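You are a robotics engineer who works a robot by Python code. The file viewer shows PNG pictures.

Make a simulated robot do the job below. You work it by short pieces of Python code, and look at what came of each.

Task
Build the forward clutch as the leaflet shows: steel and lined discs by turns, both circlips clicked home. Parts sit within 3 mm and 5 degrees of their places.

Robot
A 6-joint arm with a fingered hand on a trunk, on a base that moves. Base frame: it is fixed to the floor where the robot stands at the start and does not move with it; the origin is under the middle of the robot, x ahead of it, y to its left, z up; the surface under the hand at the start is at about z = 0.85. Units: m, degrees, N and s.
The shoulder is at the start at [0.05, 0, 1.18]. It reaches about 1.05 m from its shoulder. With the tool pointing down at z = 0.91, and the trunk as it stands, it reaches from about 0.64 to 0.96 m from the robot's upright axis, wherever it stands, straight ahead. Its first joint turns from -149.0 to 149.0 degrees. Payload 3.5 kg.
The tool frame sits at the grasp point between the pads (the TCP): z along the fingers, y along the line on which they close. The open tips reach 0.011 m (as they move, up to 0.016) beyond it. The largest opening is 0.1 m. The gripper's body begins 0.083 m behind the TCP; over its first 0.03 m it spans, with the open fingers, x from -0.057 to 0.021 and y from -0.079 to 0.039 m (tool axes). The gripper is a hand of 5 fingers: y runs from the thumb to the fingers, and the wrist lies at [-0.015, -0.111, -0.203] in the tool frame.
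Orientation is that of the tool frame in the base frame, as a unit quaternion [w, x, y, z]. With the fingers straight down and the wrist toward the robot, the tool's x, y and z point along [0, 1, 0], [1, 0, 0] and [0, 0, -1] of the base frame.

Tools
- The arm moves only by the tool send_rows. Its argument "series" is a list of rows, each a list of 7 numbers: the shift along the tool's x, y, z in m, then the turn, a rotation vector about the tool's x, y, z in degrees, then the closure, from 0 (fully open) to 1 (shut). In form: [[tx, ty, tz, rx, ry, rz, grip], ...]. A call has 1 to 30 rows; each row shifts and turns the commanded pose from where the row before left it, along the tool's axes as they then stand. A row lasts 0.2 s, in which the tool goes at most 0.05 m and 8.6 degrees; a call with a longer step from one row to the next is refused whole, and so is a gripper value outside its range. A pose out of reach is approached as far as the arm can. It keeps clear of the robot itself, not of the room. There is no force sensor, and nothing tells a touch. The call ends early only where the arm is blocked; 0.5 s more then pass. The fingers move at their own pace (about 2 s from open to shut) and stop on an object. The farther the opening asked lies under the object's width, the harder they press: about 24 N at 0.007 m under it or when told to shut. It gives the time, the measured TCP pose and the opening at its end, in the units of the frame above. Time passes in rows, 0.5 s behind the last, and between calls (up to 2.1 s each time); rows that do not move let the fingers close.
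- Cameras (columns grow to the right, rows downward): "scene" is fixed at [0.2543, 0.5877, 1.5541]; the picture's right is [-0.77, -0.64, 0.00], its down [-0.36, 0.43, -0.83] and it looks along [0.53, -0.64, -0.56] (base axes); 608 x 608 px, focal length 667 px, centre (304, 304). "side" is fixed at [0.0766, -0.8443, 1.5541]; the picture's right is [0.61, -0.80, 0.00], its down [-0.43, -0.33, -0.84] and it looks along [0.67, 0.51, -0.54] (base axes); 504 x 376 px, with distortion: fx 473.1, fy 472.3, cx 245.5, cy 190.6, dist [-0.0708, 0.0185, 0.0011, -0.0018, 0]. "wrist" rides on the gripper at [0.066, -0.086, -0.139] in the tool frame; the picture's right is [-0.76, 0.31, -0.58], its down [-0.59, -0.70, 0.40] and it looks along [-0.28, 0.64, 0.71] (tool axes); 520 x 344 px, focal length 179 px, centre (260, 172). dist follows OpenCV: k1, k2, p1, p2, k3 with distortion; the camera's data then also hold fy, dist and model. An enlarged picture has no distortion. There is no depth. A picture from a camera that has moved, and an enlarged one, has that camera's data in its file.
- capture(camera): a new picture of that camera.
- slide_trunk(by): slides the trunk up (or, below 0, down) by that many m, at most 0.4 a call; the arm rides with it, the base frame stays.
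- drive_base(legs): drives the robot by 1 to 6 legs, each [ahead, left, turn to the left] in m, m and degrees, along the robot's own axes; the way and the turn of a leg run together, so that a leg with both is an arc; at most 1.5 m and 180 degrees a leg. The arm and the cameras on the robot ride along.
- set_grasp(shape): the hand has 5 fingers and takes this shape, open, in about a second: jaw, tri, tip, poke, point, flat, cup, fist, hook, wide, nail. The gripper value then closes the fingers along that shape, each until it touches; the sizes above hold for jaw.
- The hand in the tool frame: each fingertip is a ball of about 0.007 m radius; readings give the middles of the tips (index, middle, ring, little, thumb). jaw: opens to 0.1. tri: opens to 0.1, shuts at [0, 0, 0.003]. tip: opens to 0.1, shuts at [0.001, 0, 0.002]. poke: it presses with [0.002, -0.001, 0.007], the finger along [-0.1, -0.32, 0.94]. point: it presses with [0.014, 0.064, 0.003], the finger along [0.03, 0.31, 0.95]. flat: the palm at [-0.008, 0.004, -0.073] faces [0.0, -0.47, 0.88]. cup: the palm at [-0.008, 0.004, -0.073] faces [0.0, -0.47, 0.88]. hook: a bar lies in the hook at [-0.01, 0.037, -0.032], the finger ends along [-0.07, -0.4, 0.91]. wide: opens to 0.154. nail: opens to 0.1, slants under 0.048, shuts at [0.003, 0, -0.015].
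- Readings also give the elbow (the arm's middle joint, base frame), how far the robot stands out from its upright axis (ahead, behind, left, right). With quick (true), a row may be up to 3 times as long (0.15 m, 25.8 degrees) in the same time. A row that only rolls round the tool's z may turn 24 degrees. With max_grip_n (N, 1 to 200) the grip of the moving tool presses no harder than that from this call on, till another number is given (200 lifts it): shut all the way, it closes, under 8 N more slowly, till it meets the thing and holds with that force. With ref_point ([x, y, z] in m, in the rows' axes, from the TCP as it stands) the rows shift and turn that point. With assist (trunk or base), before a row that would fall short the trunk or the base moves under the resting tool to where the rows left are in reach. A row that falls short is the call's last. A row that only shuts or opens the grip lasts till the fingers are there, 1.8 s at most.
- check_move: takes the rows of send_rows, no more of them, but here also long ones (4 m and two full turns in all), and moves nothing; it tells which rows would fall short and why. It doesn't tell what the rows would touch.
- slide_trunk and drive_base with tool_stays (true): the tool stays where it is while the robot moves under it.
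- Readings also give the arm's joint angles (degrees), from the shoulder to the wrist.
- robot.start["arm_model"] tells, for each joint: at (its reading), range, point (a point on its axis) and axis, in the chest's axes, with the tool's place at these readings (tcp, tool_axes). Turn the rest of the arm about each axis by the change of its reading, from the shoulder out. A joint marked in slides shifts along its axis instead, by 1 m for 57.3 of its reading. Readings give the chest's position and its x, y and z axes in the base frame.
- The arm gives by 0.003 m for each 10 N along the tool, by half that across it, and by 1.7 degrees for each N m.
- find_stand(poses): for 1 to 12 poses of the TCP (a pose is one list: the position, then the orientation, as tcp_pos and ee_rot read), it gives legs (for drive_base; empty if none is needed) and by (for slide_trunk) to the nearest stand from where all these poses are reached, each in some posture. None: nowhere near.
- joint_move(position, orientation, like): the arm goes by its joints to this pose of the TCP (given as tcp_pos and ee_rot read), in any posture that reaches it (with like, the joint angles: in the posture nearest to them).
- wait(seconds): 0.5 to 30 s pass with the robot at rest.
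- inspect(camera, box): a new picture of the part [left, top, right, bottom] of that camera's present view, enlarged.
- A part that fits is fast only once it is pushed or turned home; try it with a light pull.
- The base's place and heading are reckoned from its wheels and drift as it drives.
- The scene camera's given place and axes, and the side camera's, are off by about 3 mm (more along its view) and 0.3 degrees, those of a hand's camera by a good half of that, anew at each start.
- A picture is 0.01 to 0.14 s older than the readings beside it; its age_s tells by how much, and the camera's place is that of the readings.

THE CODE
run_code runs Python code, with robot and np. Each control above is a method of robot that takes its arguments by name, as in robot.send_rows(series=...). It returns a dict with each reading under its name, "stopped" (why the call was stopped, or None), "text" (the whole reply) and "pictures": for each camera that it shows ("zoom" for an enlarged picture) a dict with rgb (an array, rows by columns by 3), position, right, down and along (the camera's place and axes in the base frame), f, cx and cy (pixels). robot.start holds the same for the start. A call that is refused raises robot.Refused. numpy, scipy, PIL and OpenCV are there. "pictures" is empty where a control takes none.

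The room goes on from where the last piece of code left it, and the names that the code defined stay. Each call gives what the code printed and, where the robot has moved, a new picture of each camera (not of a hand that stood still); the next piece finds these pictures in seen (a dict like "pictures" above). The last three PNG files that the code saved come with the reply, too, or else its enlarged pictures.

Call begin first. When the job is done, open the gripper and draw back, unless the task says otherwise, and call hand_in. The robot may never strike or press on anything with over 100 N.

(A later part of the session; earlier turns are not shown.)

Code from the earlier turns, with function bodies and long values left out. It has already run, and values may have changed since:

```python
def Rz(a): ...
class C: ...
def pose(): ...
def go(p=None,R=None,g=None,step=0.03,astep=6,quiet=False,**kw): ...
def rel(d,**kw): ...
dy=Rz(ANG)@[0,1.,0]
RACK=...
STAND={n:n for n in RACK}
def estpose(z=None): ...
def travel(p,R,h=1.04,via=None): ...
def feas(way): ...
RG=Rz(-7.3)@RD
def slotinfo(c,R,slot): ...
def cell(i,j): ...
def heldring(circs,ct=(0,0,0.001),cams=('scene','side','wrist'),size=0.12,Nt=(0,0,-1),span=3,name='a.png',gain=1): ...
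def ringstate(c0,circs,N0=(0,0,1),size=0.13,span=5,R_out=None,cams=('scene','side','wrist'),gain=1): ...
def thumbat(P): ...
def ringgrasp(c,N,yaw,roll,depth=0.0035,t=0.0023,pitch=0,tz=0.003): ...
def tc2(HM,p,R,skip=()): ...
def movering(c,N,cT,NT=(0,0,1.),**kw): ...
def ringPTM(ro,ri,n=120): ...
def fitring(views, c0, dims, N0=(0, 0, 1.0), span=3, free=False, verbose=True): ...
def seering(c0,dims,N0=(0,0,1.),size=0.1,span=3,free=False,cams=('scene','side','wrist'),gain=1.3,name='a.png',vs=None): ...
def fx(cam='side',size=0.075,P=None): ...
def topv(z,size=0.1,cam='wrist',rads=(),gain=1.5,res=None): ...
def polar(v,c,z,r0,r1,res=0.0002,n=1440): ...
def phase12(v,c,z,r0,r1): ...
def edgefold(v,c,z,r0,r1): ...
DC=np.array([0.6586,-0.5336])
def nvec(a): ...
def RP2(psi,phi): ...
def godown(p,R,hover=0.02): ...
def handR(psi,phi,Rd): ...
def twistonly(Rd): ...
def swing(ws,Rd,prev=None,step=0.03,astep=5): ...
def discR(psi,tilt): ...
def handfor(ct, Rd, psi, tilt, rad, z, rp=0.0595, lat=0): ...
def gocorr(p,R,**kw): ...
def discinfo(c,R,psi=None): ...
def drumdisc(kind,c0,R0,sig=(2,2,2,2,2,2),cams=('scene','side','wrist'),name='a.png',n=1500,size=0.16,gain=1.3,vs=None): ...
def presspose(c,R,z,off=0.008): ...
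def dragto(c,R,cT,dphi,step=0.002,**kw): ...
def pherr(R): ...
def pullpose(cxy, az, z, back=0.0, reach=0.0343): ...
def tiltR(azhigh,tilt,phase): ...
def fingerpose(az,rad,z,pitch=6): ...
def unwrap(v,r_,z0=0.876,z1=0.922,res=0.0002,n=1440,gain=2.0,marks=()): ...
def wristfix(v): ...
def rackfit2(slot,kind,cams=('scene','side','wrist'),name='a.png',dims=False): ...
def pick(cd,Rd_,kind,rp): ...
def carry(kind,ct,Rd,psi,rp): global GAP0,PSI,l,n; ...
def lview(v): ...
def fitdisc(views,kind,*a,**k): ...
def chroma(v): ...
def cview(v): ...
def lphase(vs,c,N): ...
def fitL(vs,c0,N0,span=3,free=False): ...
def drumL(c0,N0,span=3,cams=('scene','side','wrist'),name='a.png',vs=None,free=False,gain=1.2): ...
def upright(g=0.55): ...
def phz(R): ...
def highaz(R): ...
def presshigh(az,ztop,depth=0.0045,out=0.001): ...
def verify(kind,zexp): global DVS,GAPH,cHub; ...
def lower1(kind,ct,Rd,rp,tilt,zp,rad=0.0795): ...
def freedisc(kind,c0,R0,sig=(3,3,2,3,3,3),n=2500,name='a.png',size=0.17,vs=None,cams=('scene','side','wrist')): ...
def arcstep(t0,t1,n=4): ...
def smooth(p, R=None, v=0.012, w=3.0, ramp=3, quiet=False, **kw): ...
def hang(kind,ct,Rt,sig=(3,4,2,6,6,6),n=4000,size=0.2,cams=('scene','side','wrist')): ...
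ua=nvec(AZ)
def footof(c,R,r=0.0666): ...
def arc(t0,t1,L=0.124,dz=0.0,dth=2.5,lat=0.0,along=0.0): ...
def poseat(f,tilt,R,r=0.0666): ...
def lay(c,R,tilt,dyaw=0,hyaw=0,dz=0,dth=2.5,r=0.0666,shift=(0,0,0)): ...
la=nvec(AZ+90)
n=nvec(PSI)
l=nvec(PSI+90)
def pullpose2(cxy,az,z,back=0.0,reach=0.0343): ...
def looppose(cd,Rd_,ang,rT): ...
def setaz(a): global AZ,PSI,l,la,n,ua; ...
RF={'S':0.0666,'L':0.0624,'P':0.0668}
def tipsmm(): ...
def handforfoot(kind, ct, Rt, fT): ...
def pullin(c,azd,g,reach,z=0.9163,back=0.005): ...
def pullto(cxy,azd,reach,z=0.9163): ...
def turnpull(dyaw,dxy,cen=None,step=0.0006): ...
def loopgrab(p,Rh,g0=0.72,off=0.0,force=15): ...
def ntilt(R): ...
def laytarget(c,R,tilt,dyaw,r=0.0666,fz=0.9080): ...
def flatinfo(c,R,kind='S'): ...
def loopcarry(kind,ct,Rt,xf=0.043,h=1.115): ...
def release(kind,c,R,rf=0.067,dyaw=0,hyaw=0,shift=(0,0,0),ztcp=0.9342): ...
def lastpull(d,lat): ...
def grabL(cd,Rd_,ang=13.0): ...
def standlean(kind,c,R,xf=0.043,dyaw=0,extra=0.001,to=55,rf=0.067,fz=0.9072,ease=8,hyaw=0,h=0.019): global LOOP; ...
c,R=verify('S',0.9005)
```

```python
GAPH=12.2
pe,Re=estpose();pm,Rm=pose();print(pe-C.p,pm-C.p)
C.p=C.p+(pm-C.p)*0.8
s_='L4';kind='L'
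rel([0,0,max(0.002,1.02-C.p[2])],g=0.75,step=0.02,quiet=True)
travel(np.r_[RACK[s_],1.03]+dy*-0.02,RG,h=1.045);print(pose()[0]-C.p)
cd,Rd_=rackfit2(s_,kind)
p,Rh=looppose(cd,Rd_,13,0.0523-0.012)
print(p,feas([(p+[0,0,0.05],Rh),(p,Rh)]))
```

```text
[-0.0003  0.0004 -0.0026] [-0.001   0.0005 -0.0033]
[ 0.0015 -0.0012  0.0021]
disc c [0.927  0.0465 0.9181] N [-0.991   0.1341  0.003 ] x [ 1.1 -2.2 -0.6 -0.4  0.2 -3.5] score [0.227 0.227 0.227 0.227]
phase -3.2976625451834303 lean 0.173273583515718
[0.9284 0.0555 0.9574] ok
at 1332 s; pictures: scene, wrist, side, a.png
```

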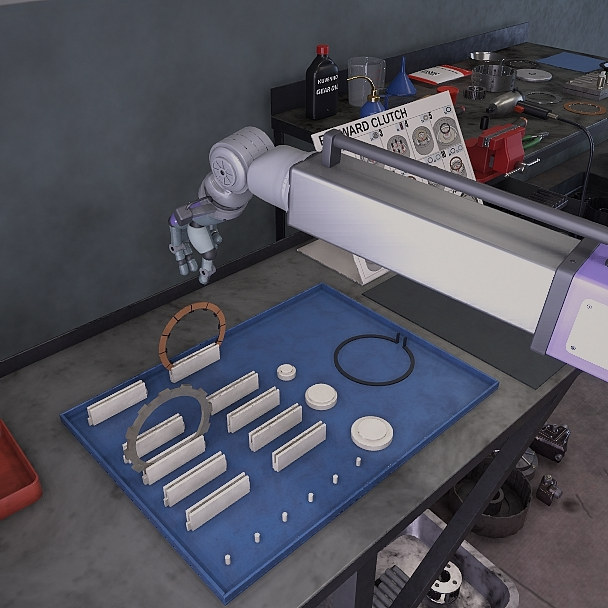

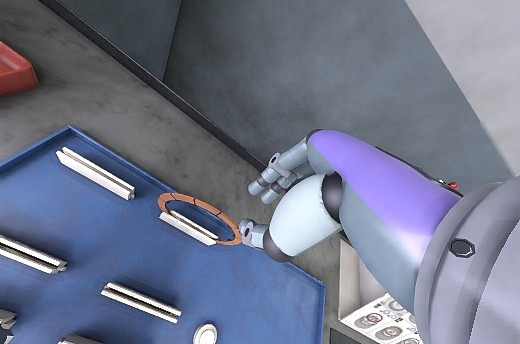

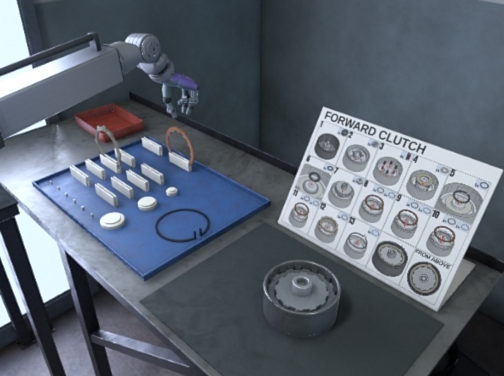

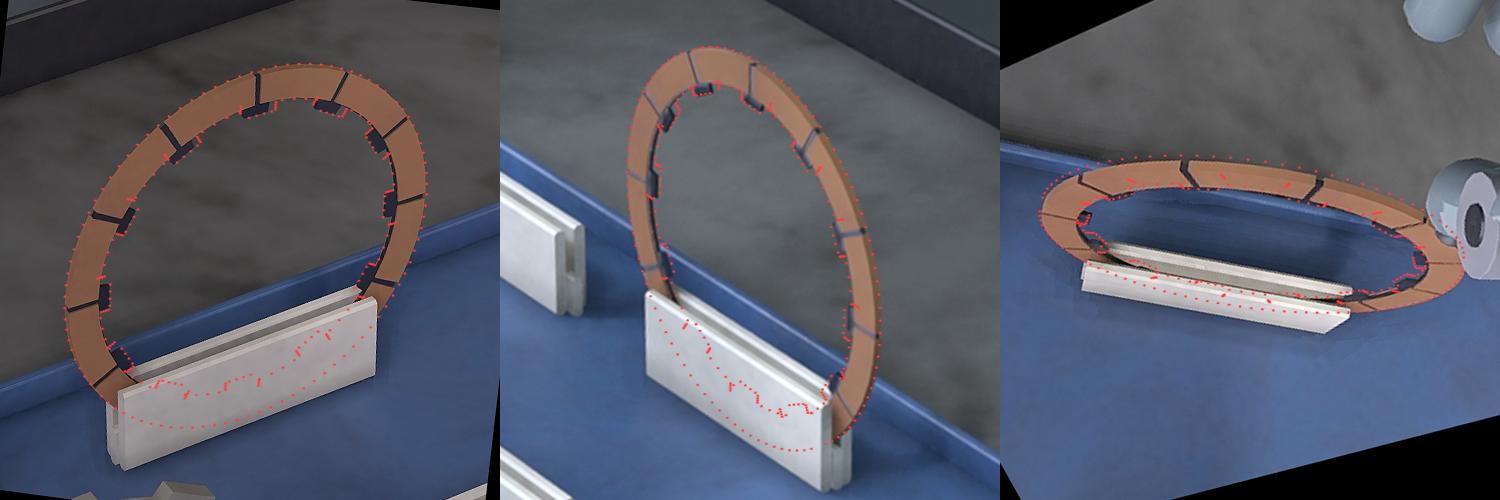

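```python
c,R,ct,Rt=grabL(cd,Rd_)
```

```text
t 1336.4 p [0.928  0.0546 0.9582] err mm [ 1.3 -0.8  1.4] rot err [ 0.12  0.57 -0.03] gap 0.0257 q [-7.4, 88.7, 0.0, 17.1, -23.5, -56.7, 18.1] 
[[8.0, 7.3, 2.1], [-8.9, 3.8, 3.5], [-0.1, -5.3, 2.2]]
[[9.0, 5.7, 1.6], [-8.9, 3.8, 3.5], [-0.1, -5.3, 2.2]]
[[9.3, 5.0, 2.0], [-9.6, -2.4, 1.8], [2.4, -1.2, 1.8]]
t 1344.5 p [0.9269 0.0463 1.0015] err mm [ 1.4 -0.1  1.6] rot err [ 0.19  0.63 -0.32] gap 0.0 q [-3.4, 92.1, 0.0, 16.5, -7.9, -56.4, 13.7] 
disc c [0.9177 0.0469 0.9649] N [-0.9305  0.3374  0.1428] x [  3.    1.3   3.5 -15.6   8.9   2.5] score [0.208 0.19  0.185 0.181]
tilt 81.8 high az -19.9 tooth az -79.0
in tool [-0.6 -7.7 35. ] N [ 0.21  -0.968 -0.14 ] spin -14.9 tips [[8.9, 6.2, 2.0], [-10.1, -1.1, 1.8], [1.4, -0.1, 1.9]]
at 1346 s; pictures: scene, wrist, side, a.png
```

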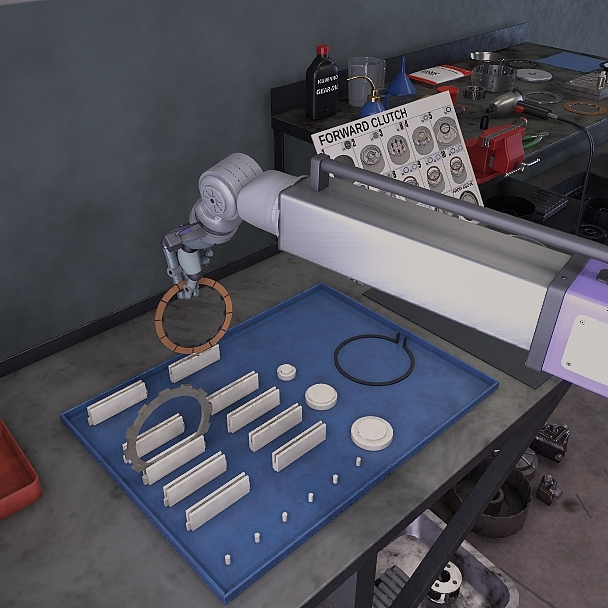

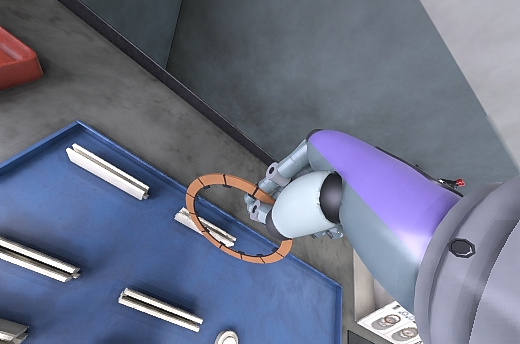

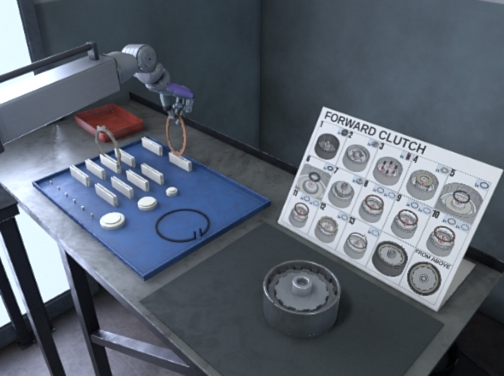

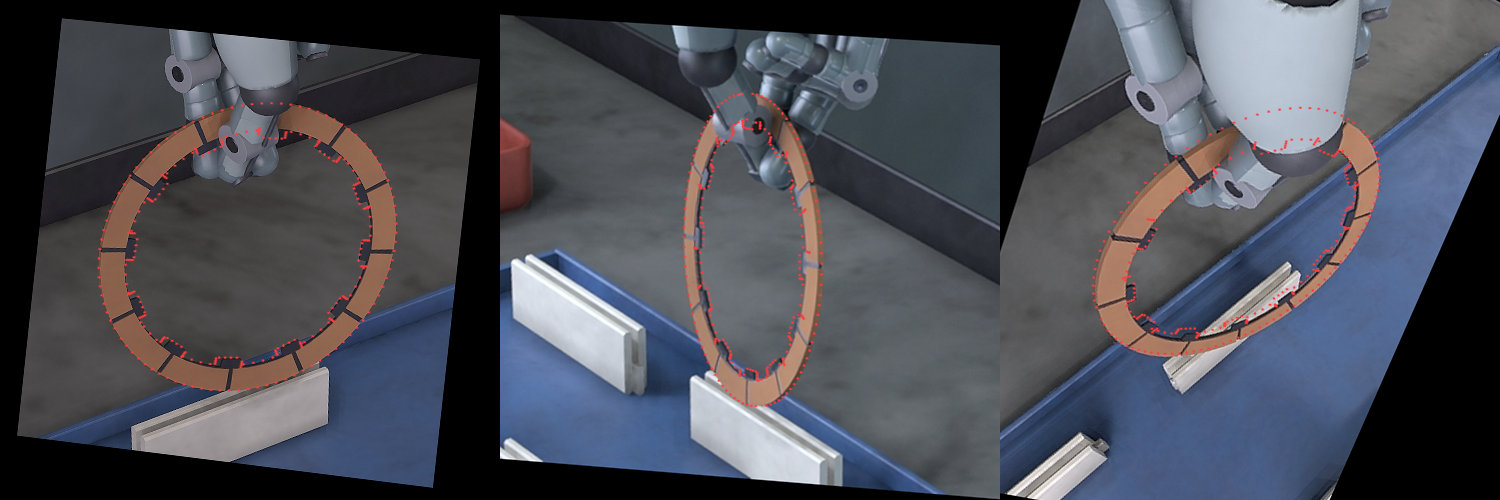

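```python
STAND['L4']=None
GAP0=GAPH;setaz(GAPH-15)
loopcarry('L',ct,Rt,h=1.06)
c,R,ct,Rt=hang('L',ct+[0,-0.002,0.002],Rt,sig=(2,3,2,4,4,4),n=5000);f=footof(c,R,RF['L']);flatinfo(c,R);
```

```text
[[8.9, 6.2, 2.0], [-10.1, -1.1, 1.8], [1.4, -0.1, 1.9]]
[[8.9, 6.2, 2.0], [-10.1, -1.1, 1.8], [1.4, -0.1, 1.9]]
t 1362.0 p [ 0.6325 -0.5293  1.0442] err mm [ 0.6  0.8 -0.8] rot err [ 0.38  0.28 -0.17] gap 0.0 q [49.8, 95.4, 0.0, 14.9, 32.1, -76.9, -61.3] 
disc c [ 0.6253 -0.5321  1.0074] N [-0.9906  0.0354  0.1324] x [-0.2  0.3 -2.9  0.9 -0.3  4. ] score [0.219 0.219 0.218 0.217]
tilt 82.4 high az -2.0 tooth az -54.4
in tool [-0.8 -6.8 37.6] N [ 0.197 -0.971 -0.132] spin -11.1 tips [[8.9, 6.2, 2.0], [-9.1, -3.4, 1.4], [1.4, -0.1, 1.9]]
foot: along -41.6 lat -0.2 z 0.9455 | centre along -33.3 lat -0.1
tilt 82.4 az-AZ 0.8 spin vs steepest -9.7; flat phase err 6.0; hand yaw-AZ 12.2
at 1364 s; pictures: scene, wrist, side, a.png
```

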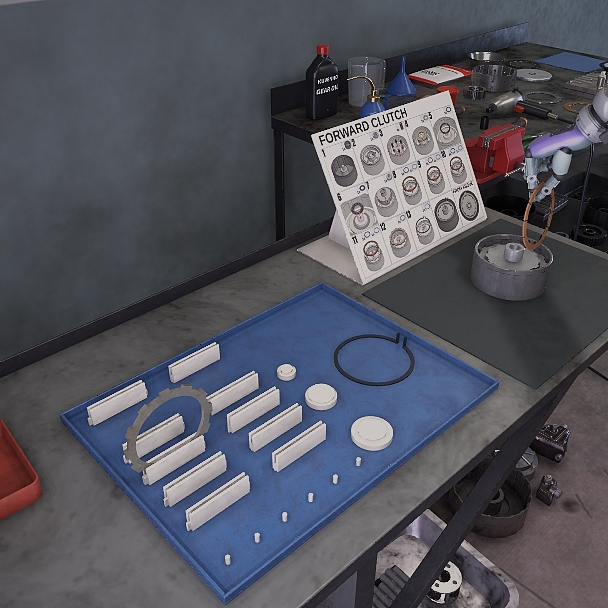

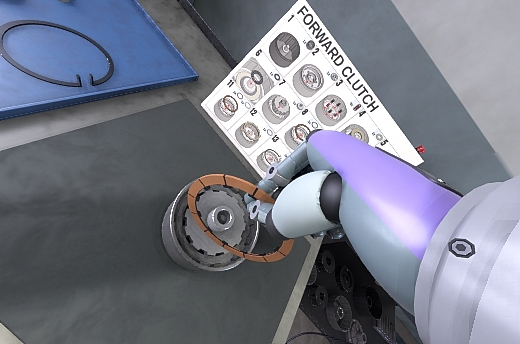

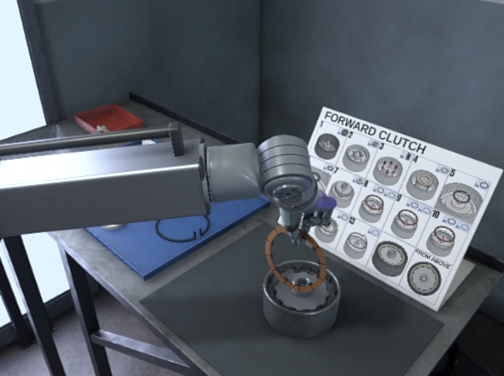

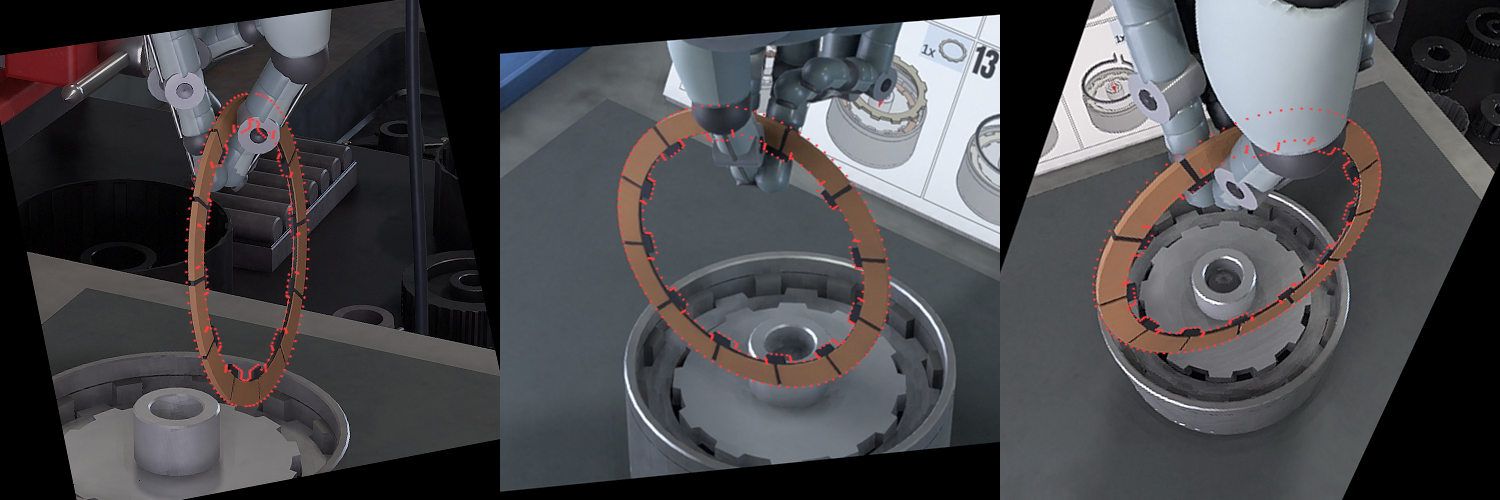

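```python
c,R,ct,Rt=standlean('L',c,R,rf=RF['L'],dyaw=-3.5,hyaw=-15,extra=0.0007)
```

```text
foot: along -41.6 lat -0.2 z 0.9455 | centre along -33.3 lat -0.1
foot: along -43.0 lat 0.0 z 0.9072 | centre along -34.7 lat -0.4
t 1368.8 p [ 0.6513 -0.5325  1.0014] err mm [-0.2  0.3  0. ] rot err [ 0.41  0.08 -0.04] gap 0.0 q [48.0, 92.0, 0.0, 14.5, 28.4, -67.6, -51.6] 
[[10.1, 7.2, 1.8], [-9.3, -2.3, 1.4], [2.1, 1.1, 1.1]]
foot: along -43.0 lat 0.0 z 0.9072 | centre along -23.7 lat -0.9
t 1371.6 p [ 0.6829 -0.5357  0.9854] err mm [ 0.   0.1 -0.5] rot err [0.34 0.14 0.16] gap 0.0 q [45.7, 90.8, 0.0, 15.2, 24.1, -62.1, -42.5] 
disc c [ 0.6513 -0.5339  0.9581] N [-0.7915  0.1495  0.5926] x [-0.4  1.  -0.1 -4.5  0.7 -1.3] score [0.217 0.215 0.215 0.215]
tilt 53.7 high az -10.7 tooth az -24.0
in tool [ -3.1 -31.5  27.9] N [ 0.023 -0.805 -0.593] spin -11.0 tips [[9.2, 7.2, 1.8], [-9.0, -1.9, 1.6], [2.3, -0.3, 0.9]]
foot: along -43.9 lat 4.4 z 0.9078 | centre along -7.3 lat -0.7
tilt 53.7 az-AZ -7.9 spin vs steepest -8.0; flat phase err -0.9; hand yaw-AZ -6.3
at 1372 s; pictures: scene, wrist, side, a.png
```

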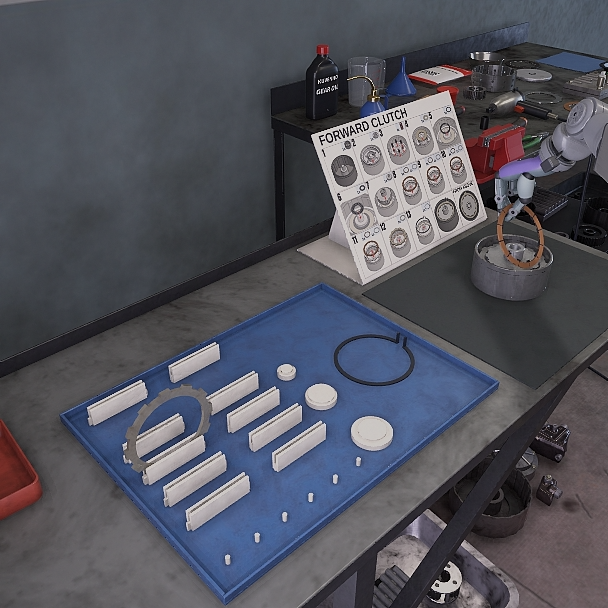

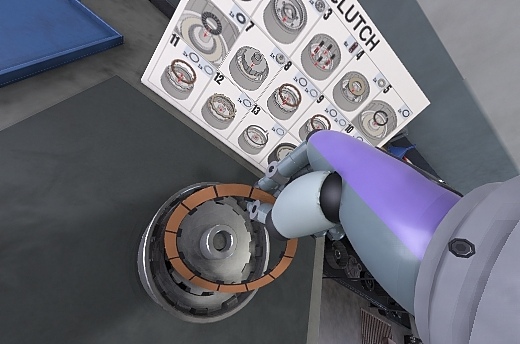

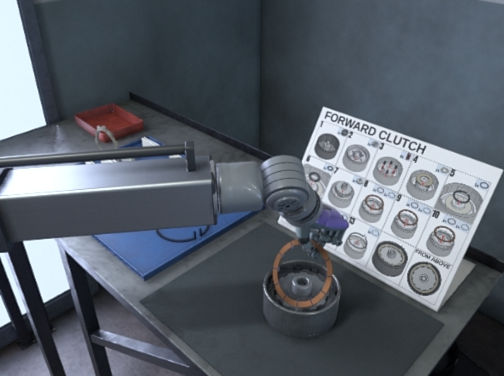

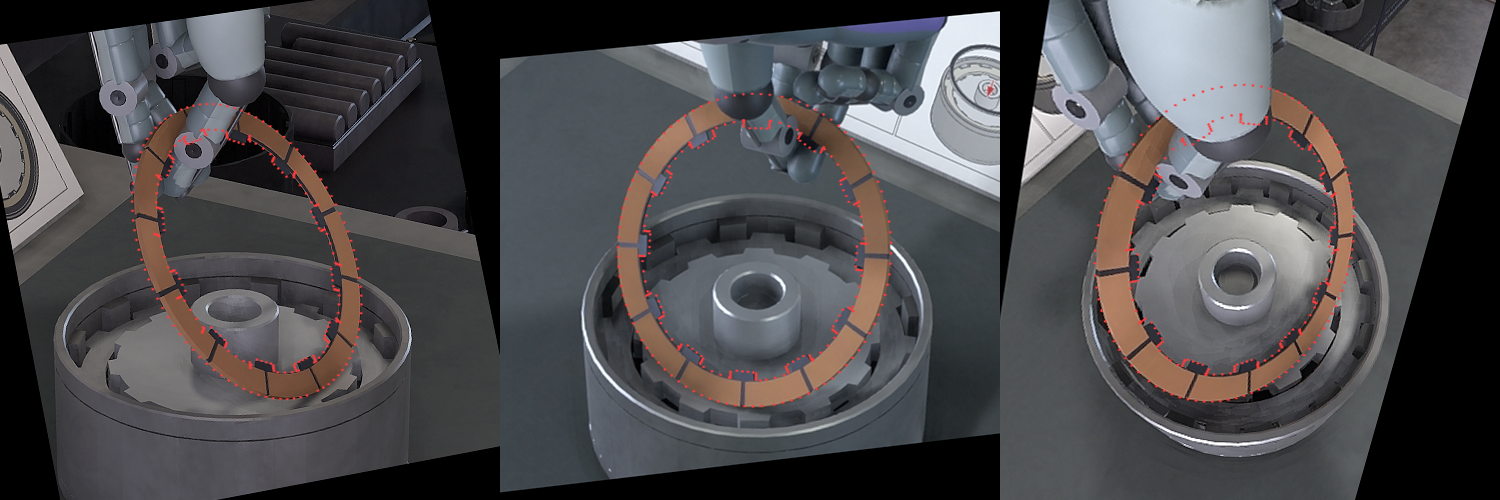

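```python
LOOP=np.array([0,0,-0.018])
cg,Rg=lay(c,R,33,r=RF['L'],hyaw=-2,dyaw=1.0,shift=ua*0.002+la*0.0015)
c,R,ct,Rt=hang('L',C.R.T@(cg-C.p),C.R.T@Rg,sig=(3,3,2,4,4,4),n=5000);f=footof(c,R,RF['L']);flatinfo(c,R);
```

```text
foot: along -43.9 lat 4.4 z 0.9078 | centre along -7.3 lat -0.7
t 1374.1 p [ 0.7147 -0.5368  0.9557] err mm [0.5 1.4 0. ] rot err [0.53 0.44 0.05] gap 0.0 q [43.9, 88.5, 0.0, 16.5, 22.5, -58.9, -39.4] 
disc c [ 0.6684 -0.5346  0.9428] N [-0.5412  0.1239  0.8317] x [ 0.4 -0.2  1.  -1.8 -0.9  2.2] score [0.209 0.209 0.209 0.208]
tilt 33.7 high az -12.9 tooth az -16.8
in tool [ -5.3 -45.6  12.8] N [ 0.018 -0.555 -0.832] spin -8.5 tips [[9.2, 7.2, 1.8], [-9.0, -1.9, 1.6], [2.3, -0.3, 0.9]]
foot: along -41.3 lat 8.5 z 0.9082 | centre along 9.8 lat -0.5
tilt 33.7 az-AZ -10.1 spin vs steepest -3.2; flat phase err 1.7; hand yaw-AZ -8.3
at 1374 s; pictures: scene, wrist, side, a.png
```

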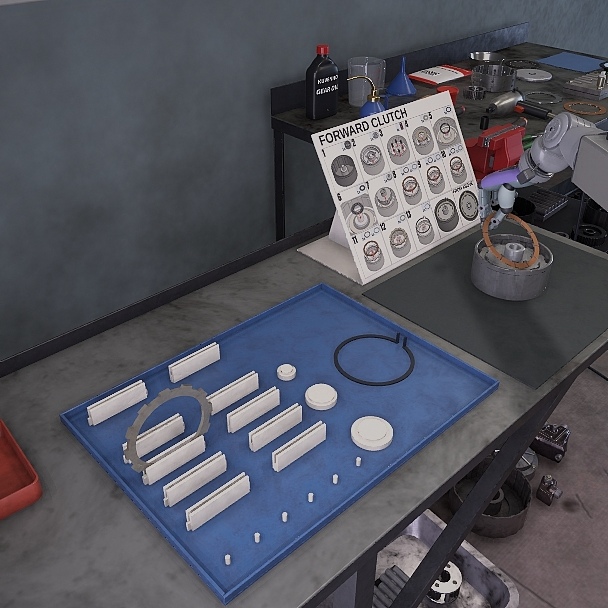

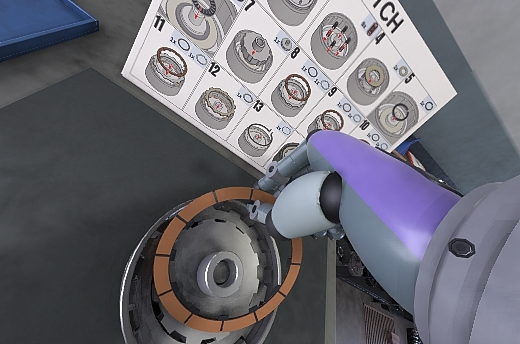

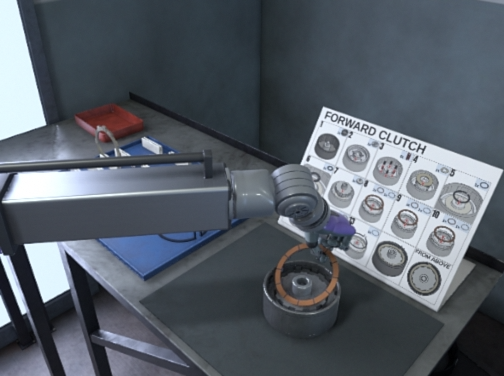

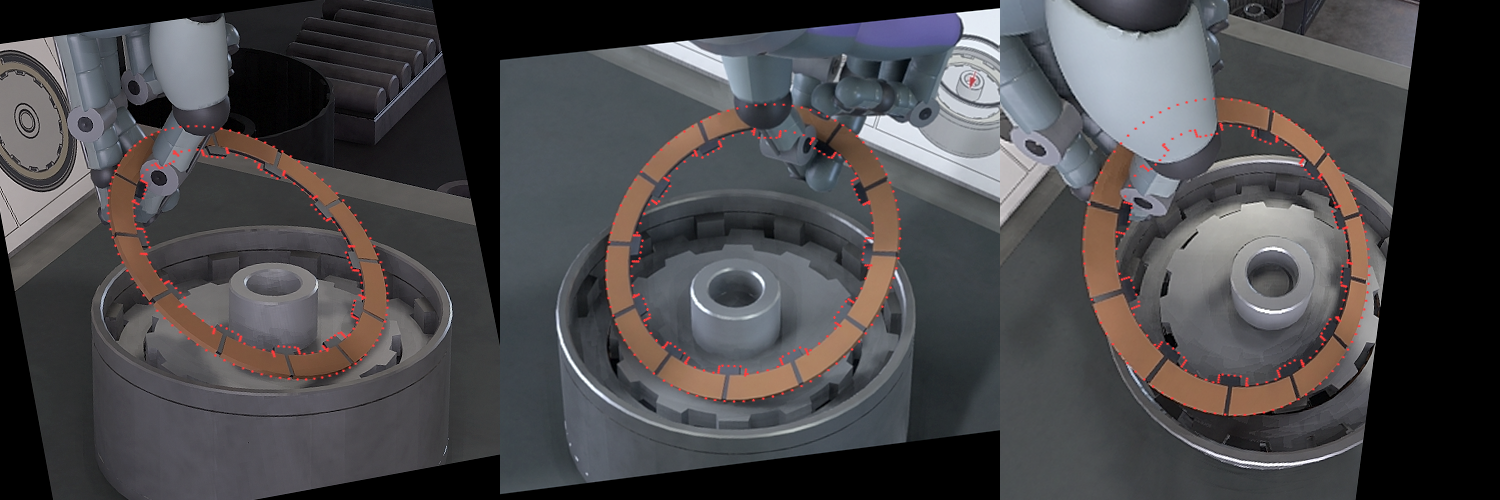

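```python
cg,Rg=release('L',c,R,rf=RF['L'],dyaw=-0.3,hyaw=-4,shift=la*0.001,ztcp=0.9345)
c,R=drumL(cg-n*0.004,Rg[:,2],span=7)
```

```text
foot: along -41.3 lat 8.5 z 0.9082 | centre along 9.8 lat -0.5
foot: along -41.3 lat 8.5 z 0.9082 | centre along 9.8 lat -0.5
t 1376.0 p [ 0.7262 -0.5384  0.9341] err mm [ 1.   1.9 -0.3] rot err [0.29 0.37 0.13] gap 0.0 q [42.9, 86.9, 0.0, 16.8, 20.1, -55.4, -34.6] 
tilt 21.92515275275327 [ 0.7252 -0.5403  0.9344]
0.96 [[9.6, 10.0, 3.9], [-9.5, 9.7, 3.6], [-0.6, -9.8, 2.5]]
0.92 [[8.8, 11.4, 2.6], [-8.5, 11.3, 4.2], [-0.2, -11.6, 3.2]]
0.88 [[8.2, 13.2, 3.0], [-8.8, 13.4, 3.6], [-0.3, -13.6, 2.2]]
foot: along -41.3 lat 9.5 z 0.9082 | centre along 15.6 lat -0.9
groove phase per view [np.float32(9.8), np.float32(9.8), np.float32(9.8)]
disc: d 10.2 lat 1.8 z 0.9168 tilt(near up) 7.9 roll 1.1 phase err -2.4 (az 9.8)
at 1382 s; pictures: scene, wrist, side, a.png
```

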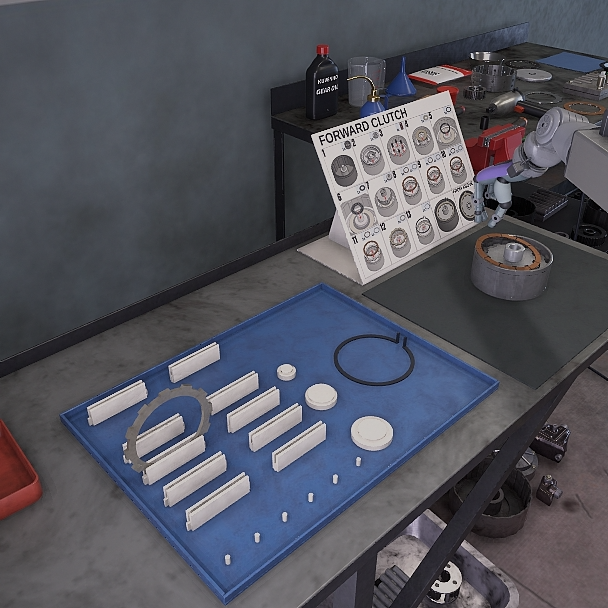

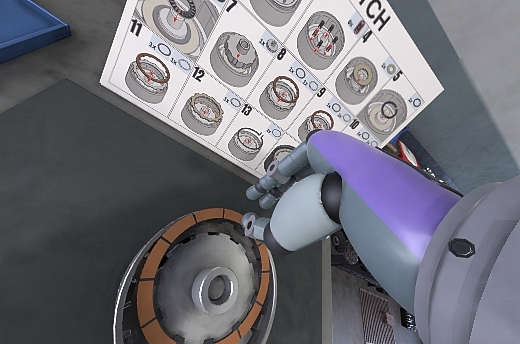

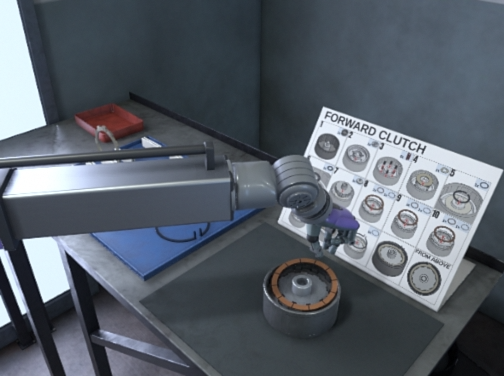

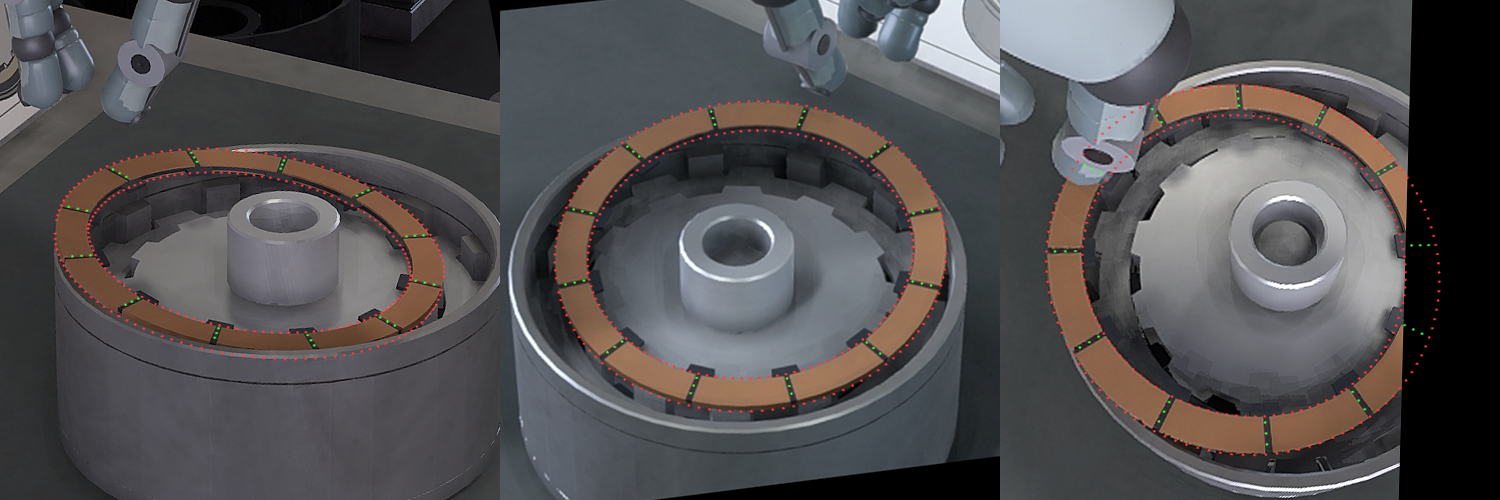

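```python
pullin(c,9.3,0.51,0.0330,z=0.9155)
pullto(DC+n[:2]*0.003,12.8,0.0335,z=0.9150)
c,R=drumL(np.r_[DC+n[:2]*0.0035,0.910],[0,0,1.],span=4)
```

```text
t 1390.4 p [ 0.634  -0.5383  0.918 ] err mm [ 1.   2.7 -0.4] rot err [ 0.35  0.41 -0.32] gap 0.0465 q [39.8, 85.2, 0.0, 12.0, -21.2, -53.7, 36.9] 
groove phase per view [np.float32(10.5), np.float32(10.0), np.float32(10.4)]
disc: d 3.9 lat 1.7 z 0.9099 tilt(near up) 1.8 roll 0.6 phase err -1.9 (az 10.3)
at 1390 s; pictures: scene, wrist, side, a.png
```

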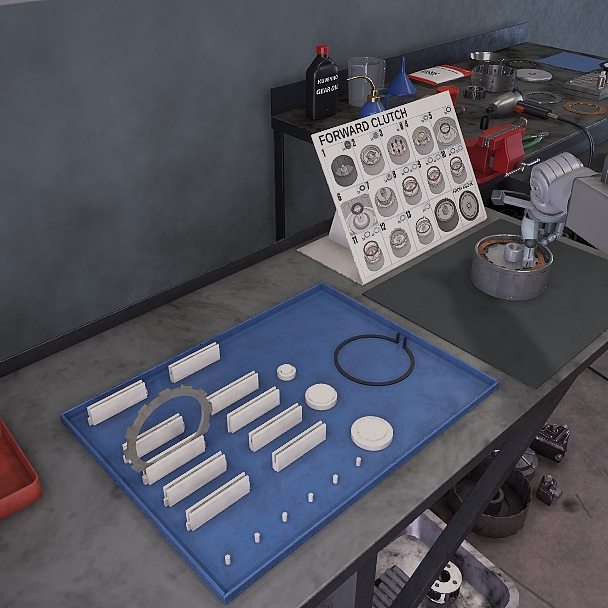

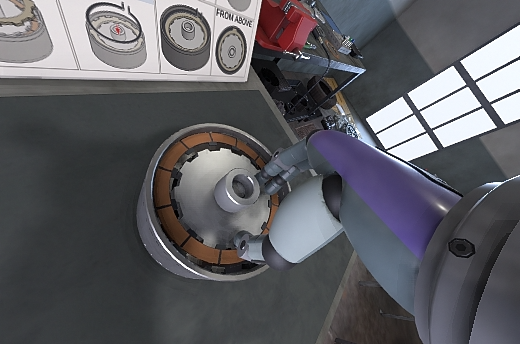

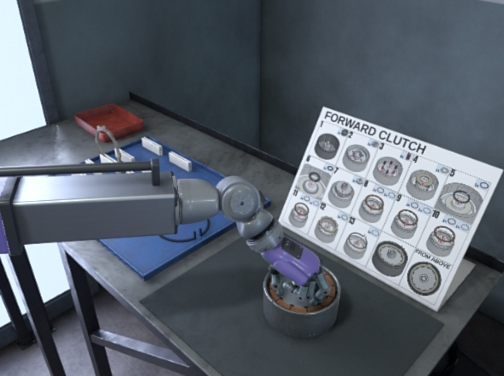

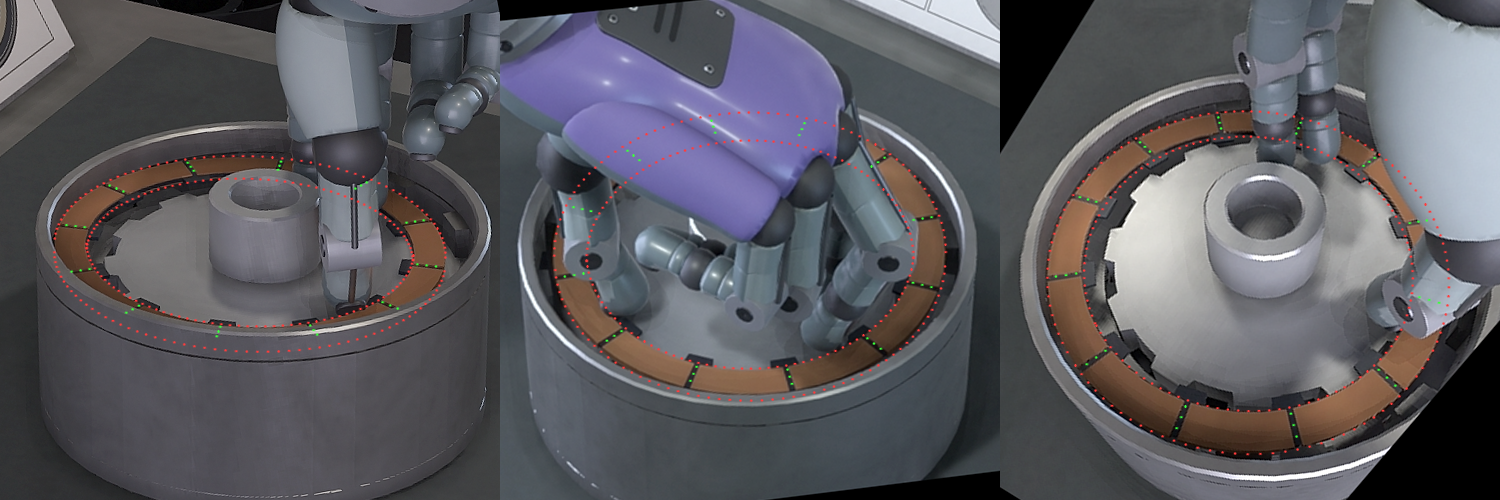

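```python
print(tipsmm())
turnpull(3.0,-n*0.0018-l*0.002,c)
print(tipsmm())
c,R=drumL(np.r_[DC+n[:2]*0.002,0.909],[0,0,1.],span=3)
```

```text
[[7.6, 32.3, 4.4], [-8.7, 31.1, 3.6], [-1.0, -32.7, 3.5]]
t 1392.0 p [ 0.6319 -0.5425  0.9187] err mm [0.3 1.9 0.3] rot err [ 0.24  0.29 -0.28] gap 0.0467 q [40.5, 85.2, 0.0, 12.0, -19.3, -52.4, 32.8] 
[[7.6, 32.3, 4.4], [-8.7, 31.1, 3.6], [-1.0, -32.7, 3.5]]
groove phase per view [np.float32(12.6), np.float32(11.8), np.float32(12.4)]
disc: d 1.8 lat -0.3 z 0.9095 tilt(near up) 1.7 roll 0.1 phase err 0.1 (az -17.7)
at 1392 s; pictures: scene, wrist, side, a.png
```

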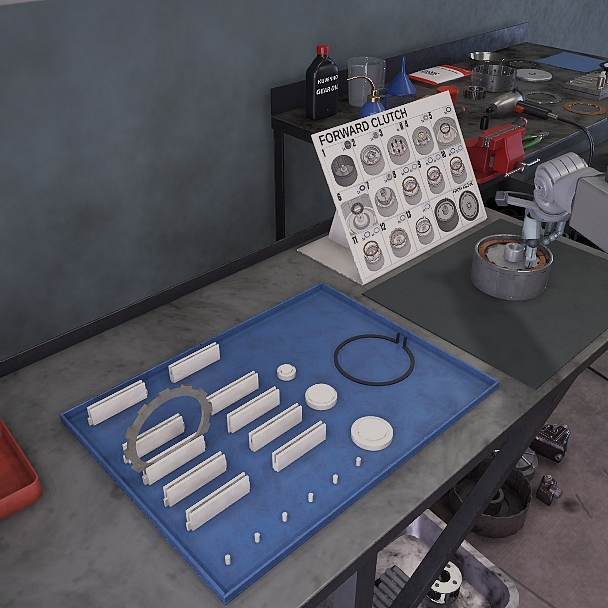

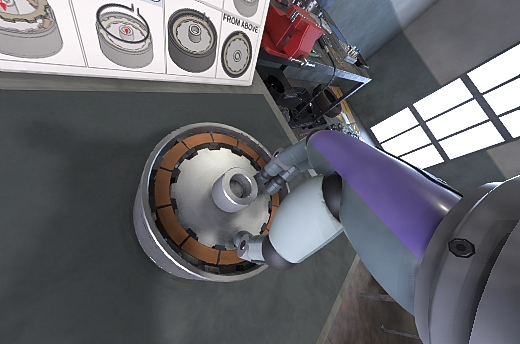

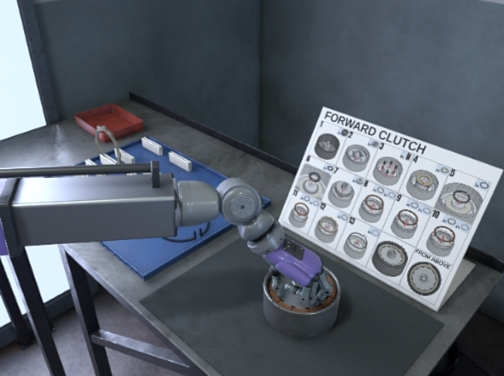

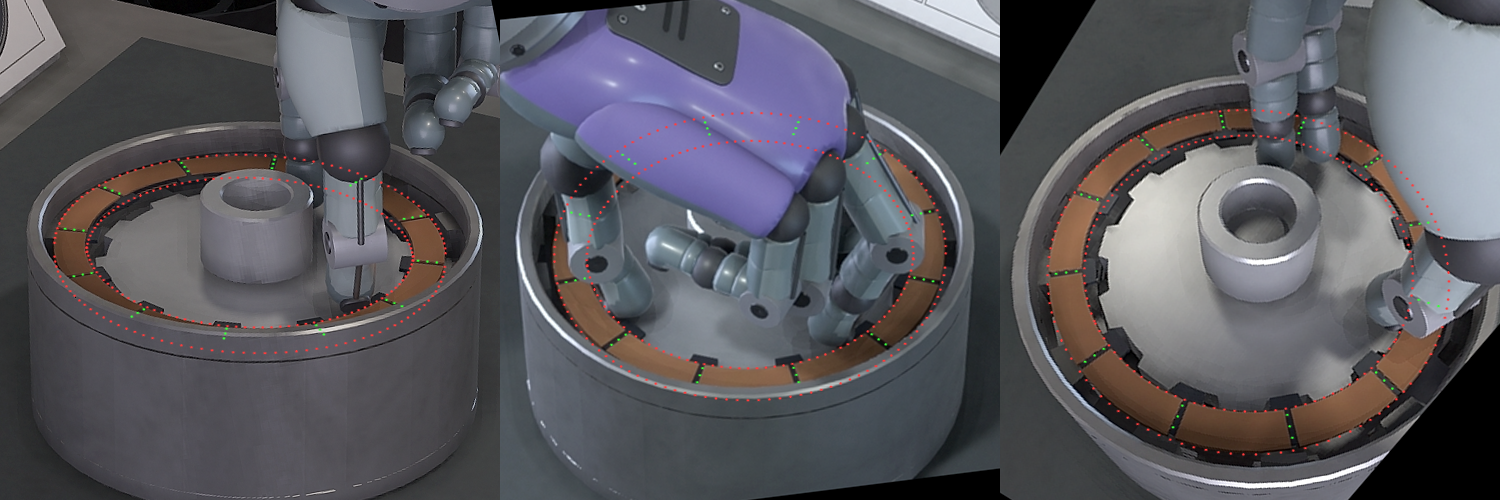

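```python
go(C.p-n*0.0023,step=0.0006);robot.wait(seconds=0.5)
rel(n*0.002+[0,0,0.003],step=0.003,quiet=True)
c,R=verify('L',0.9032)
```

```text
t 1392.8 p [ 0.6287 -0.542   0.9187] err mm [-0.6  2.3  0.3] rot err [ 0.13  0.26 -0.28] gap 0.0467 q [40.6, 85.2, 0.0, 11.8, -19.2, -52.2, 32.6] 
locate n 8 res 0.19 tool-cmd mm [ 0.79  0.06 -1.14] deg [0.56 0.06 0.11]
fit c [ 0.658  -0.5337  0.9307] N [0.0003 0.0022 1.    ] tilt deg 0.13 score [0.244 0.244 0.244 0.244 0.244]
fit c [ 0.6587 -0.5338  0.92  ] N [0. 0. 1.] tilt deg 0.0 score [0.264 0.264 0.264 0.264 0.264]
hub phase -3.9359460484801576 0.49444123819697317
groove phase per view [np.float32(13.2), np.float32(12.9), np.float32(12.8)]
disc: d -0.5 lat -0.2 z 0.9029 tilt(near up) -0.0 roll 0.0 phase err 0.7 (az -17.1)
wrist fix [ 0.17 -0.16  1.21]
at 1397 s; pictures: scene, wrist, side, a.png, b.png
```

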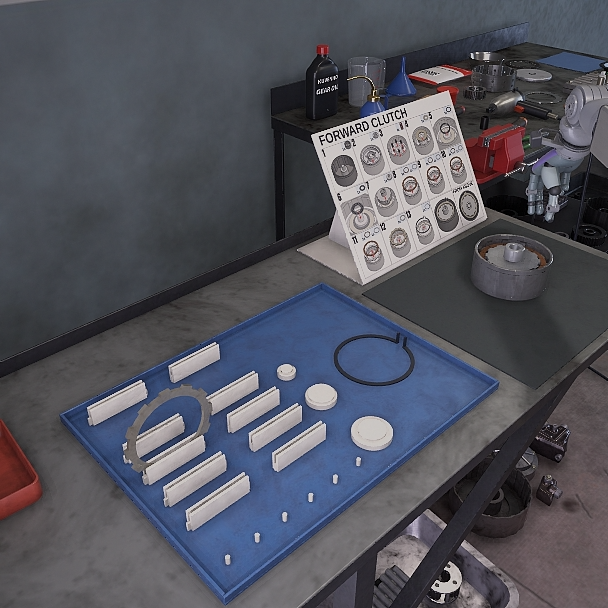

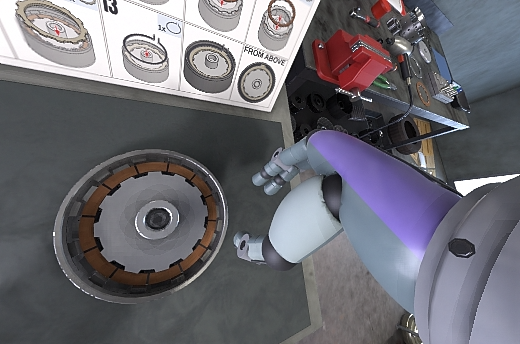

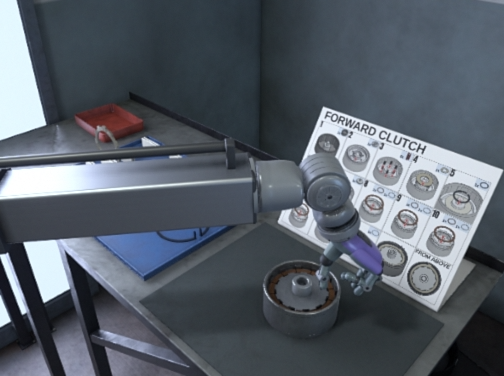

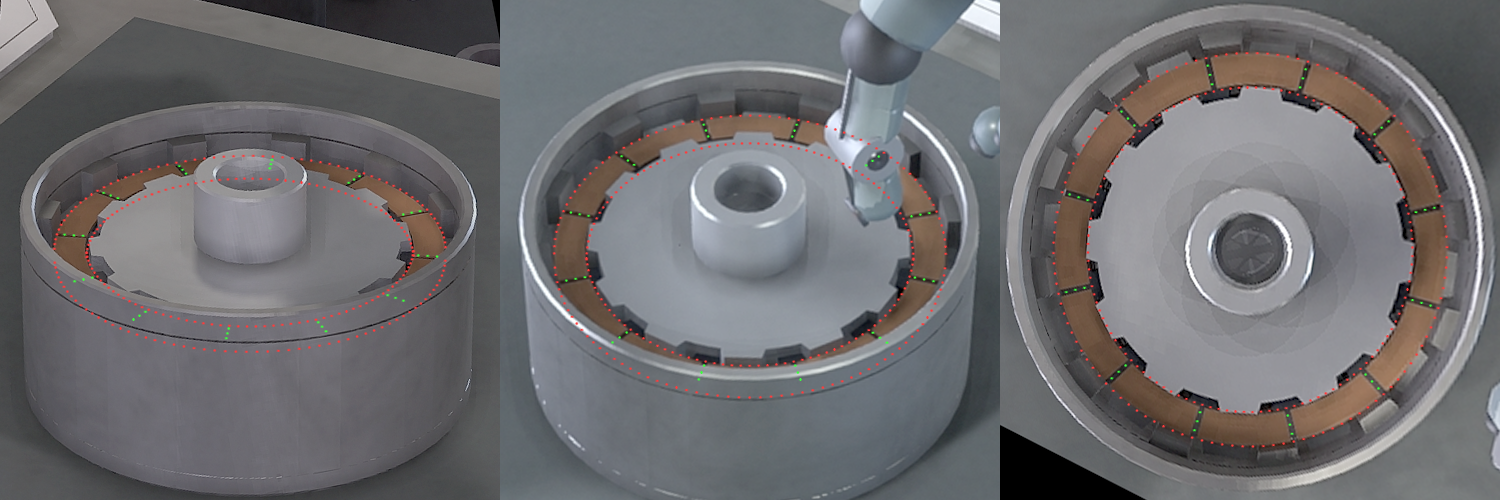

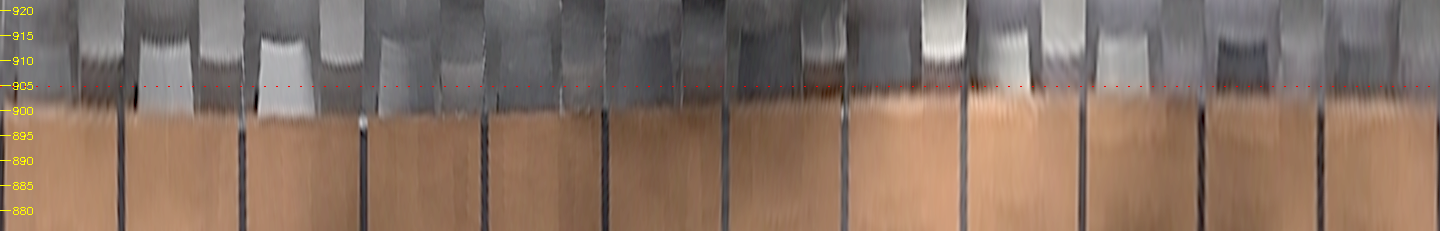

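```python
z1=robot.inspect(camera='scene',box=[355,165,490,285])['pictures']['zoom']['rgb']
z2=robot.inspect(camera='wrist',box=[0,0,290,120])['pictures']['zoom']['rgb']
from PIL import Image
Image.fromarray(z1).resize((1000,int(1000*z1.shape[0]/z1.shape[1])),Image.LANCZOS).save('a.png')
Image.fromarray(z2).resize((1500,int(1500*z2.shape[0]/z2.shape[1])),Image.LANCZOS).save('b.png')
print(z1.shape,z2.shape)
```

```text
(608, 608, 3) (344, 520, 3)
at 1397 s; pictures: a.png, b.png
```

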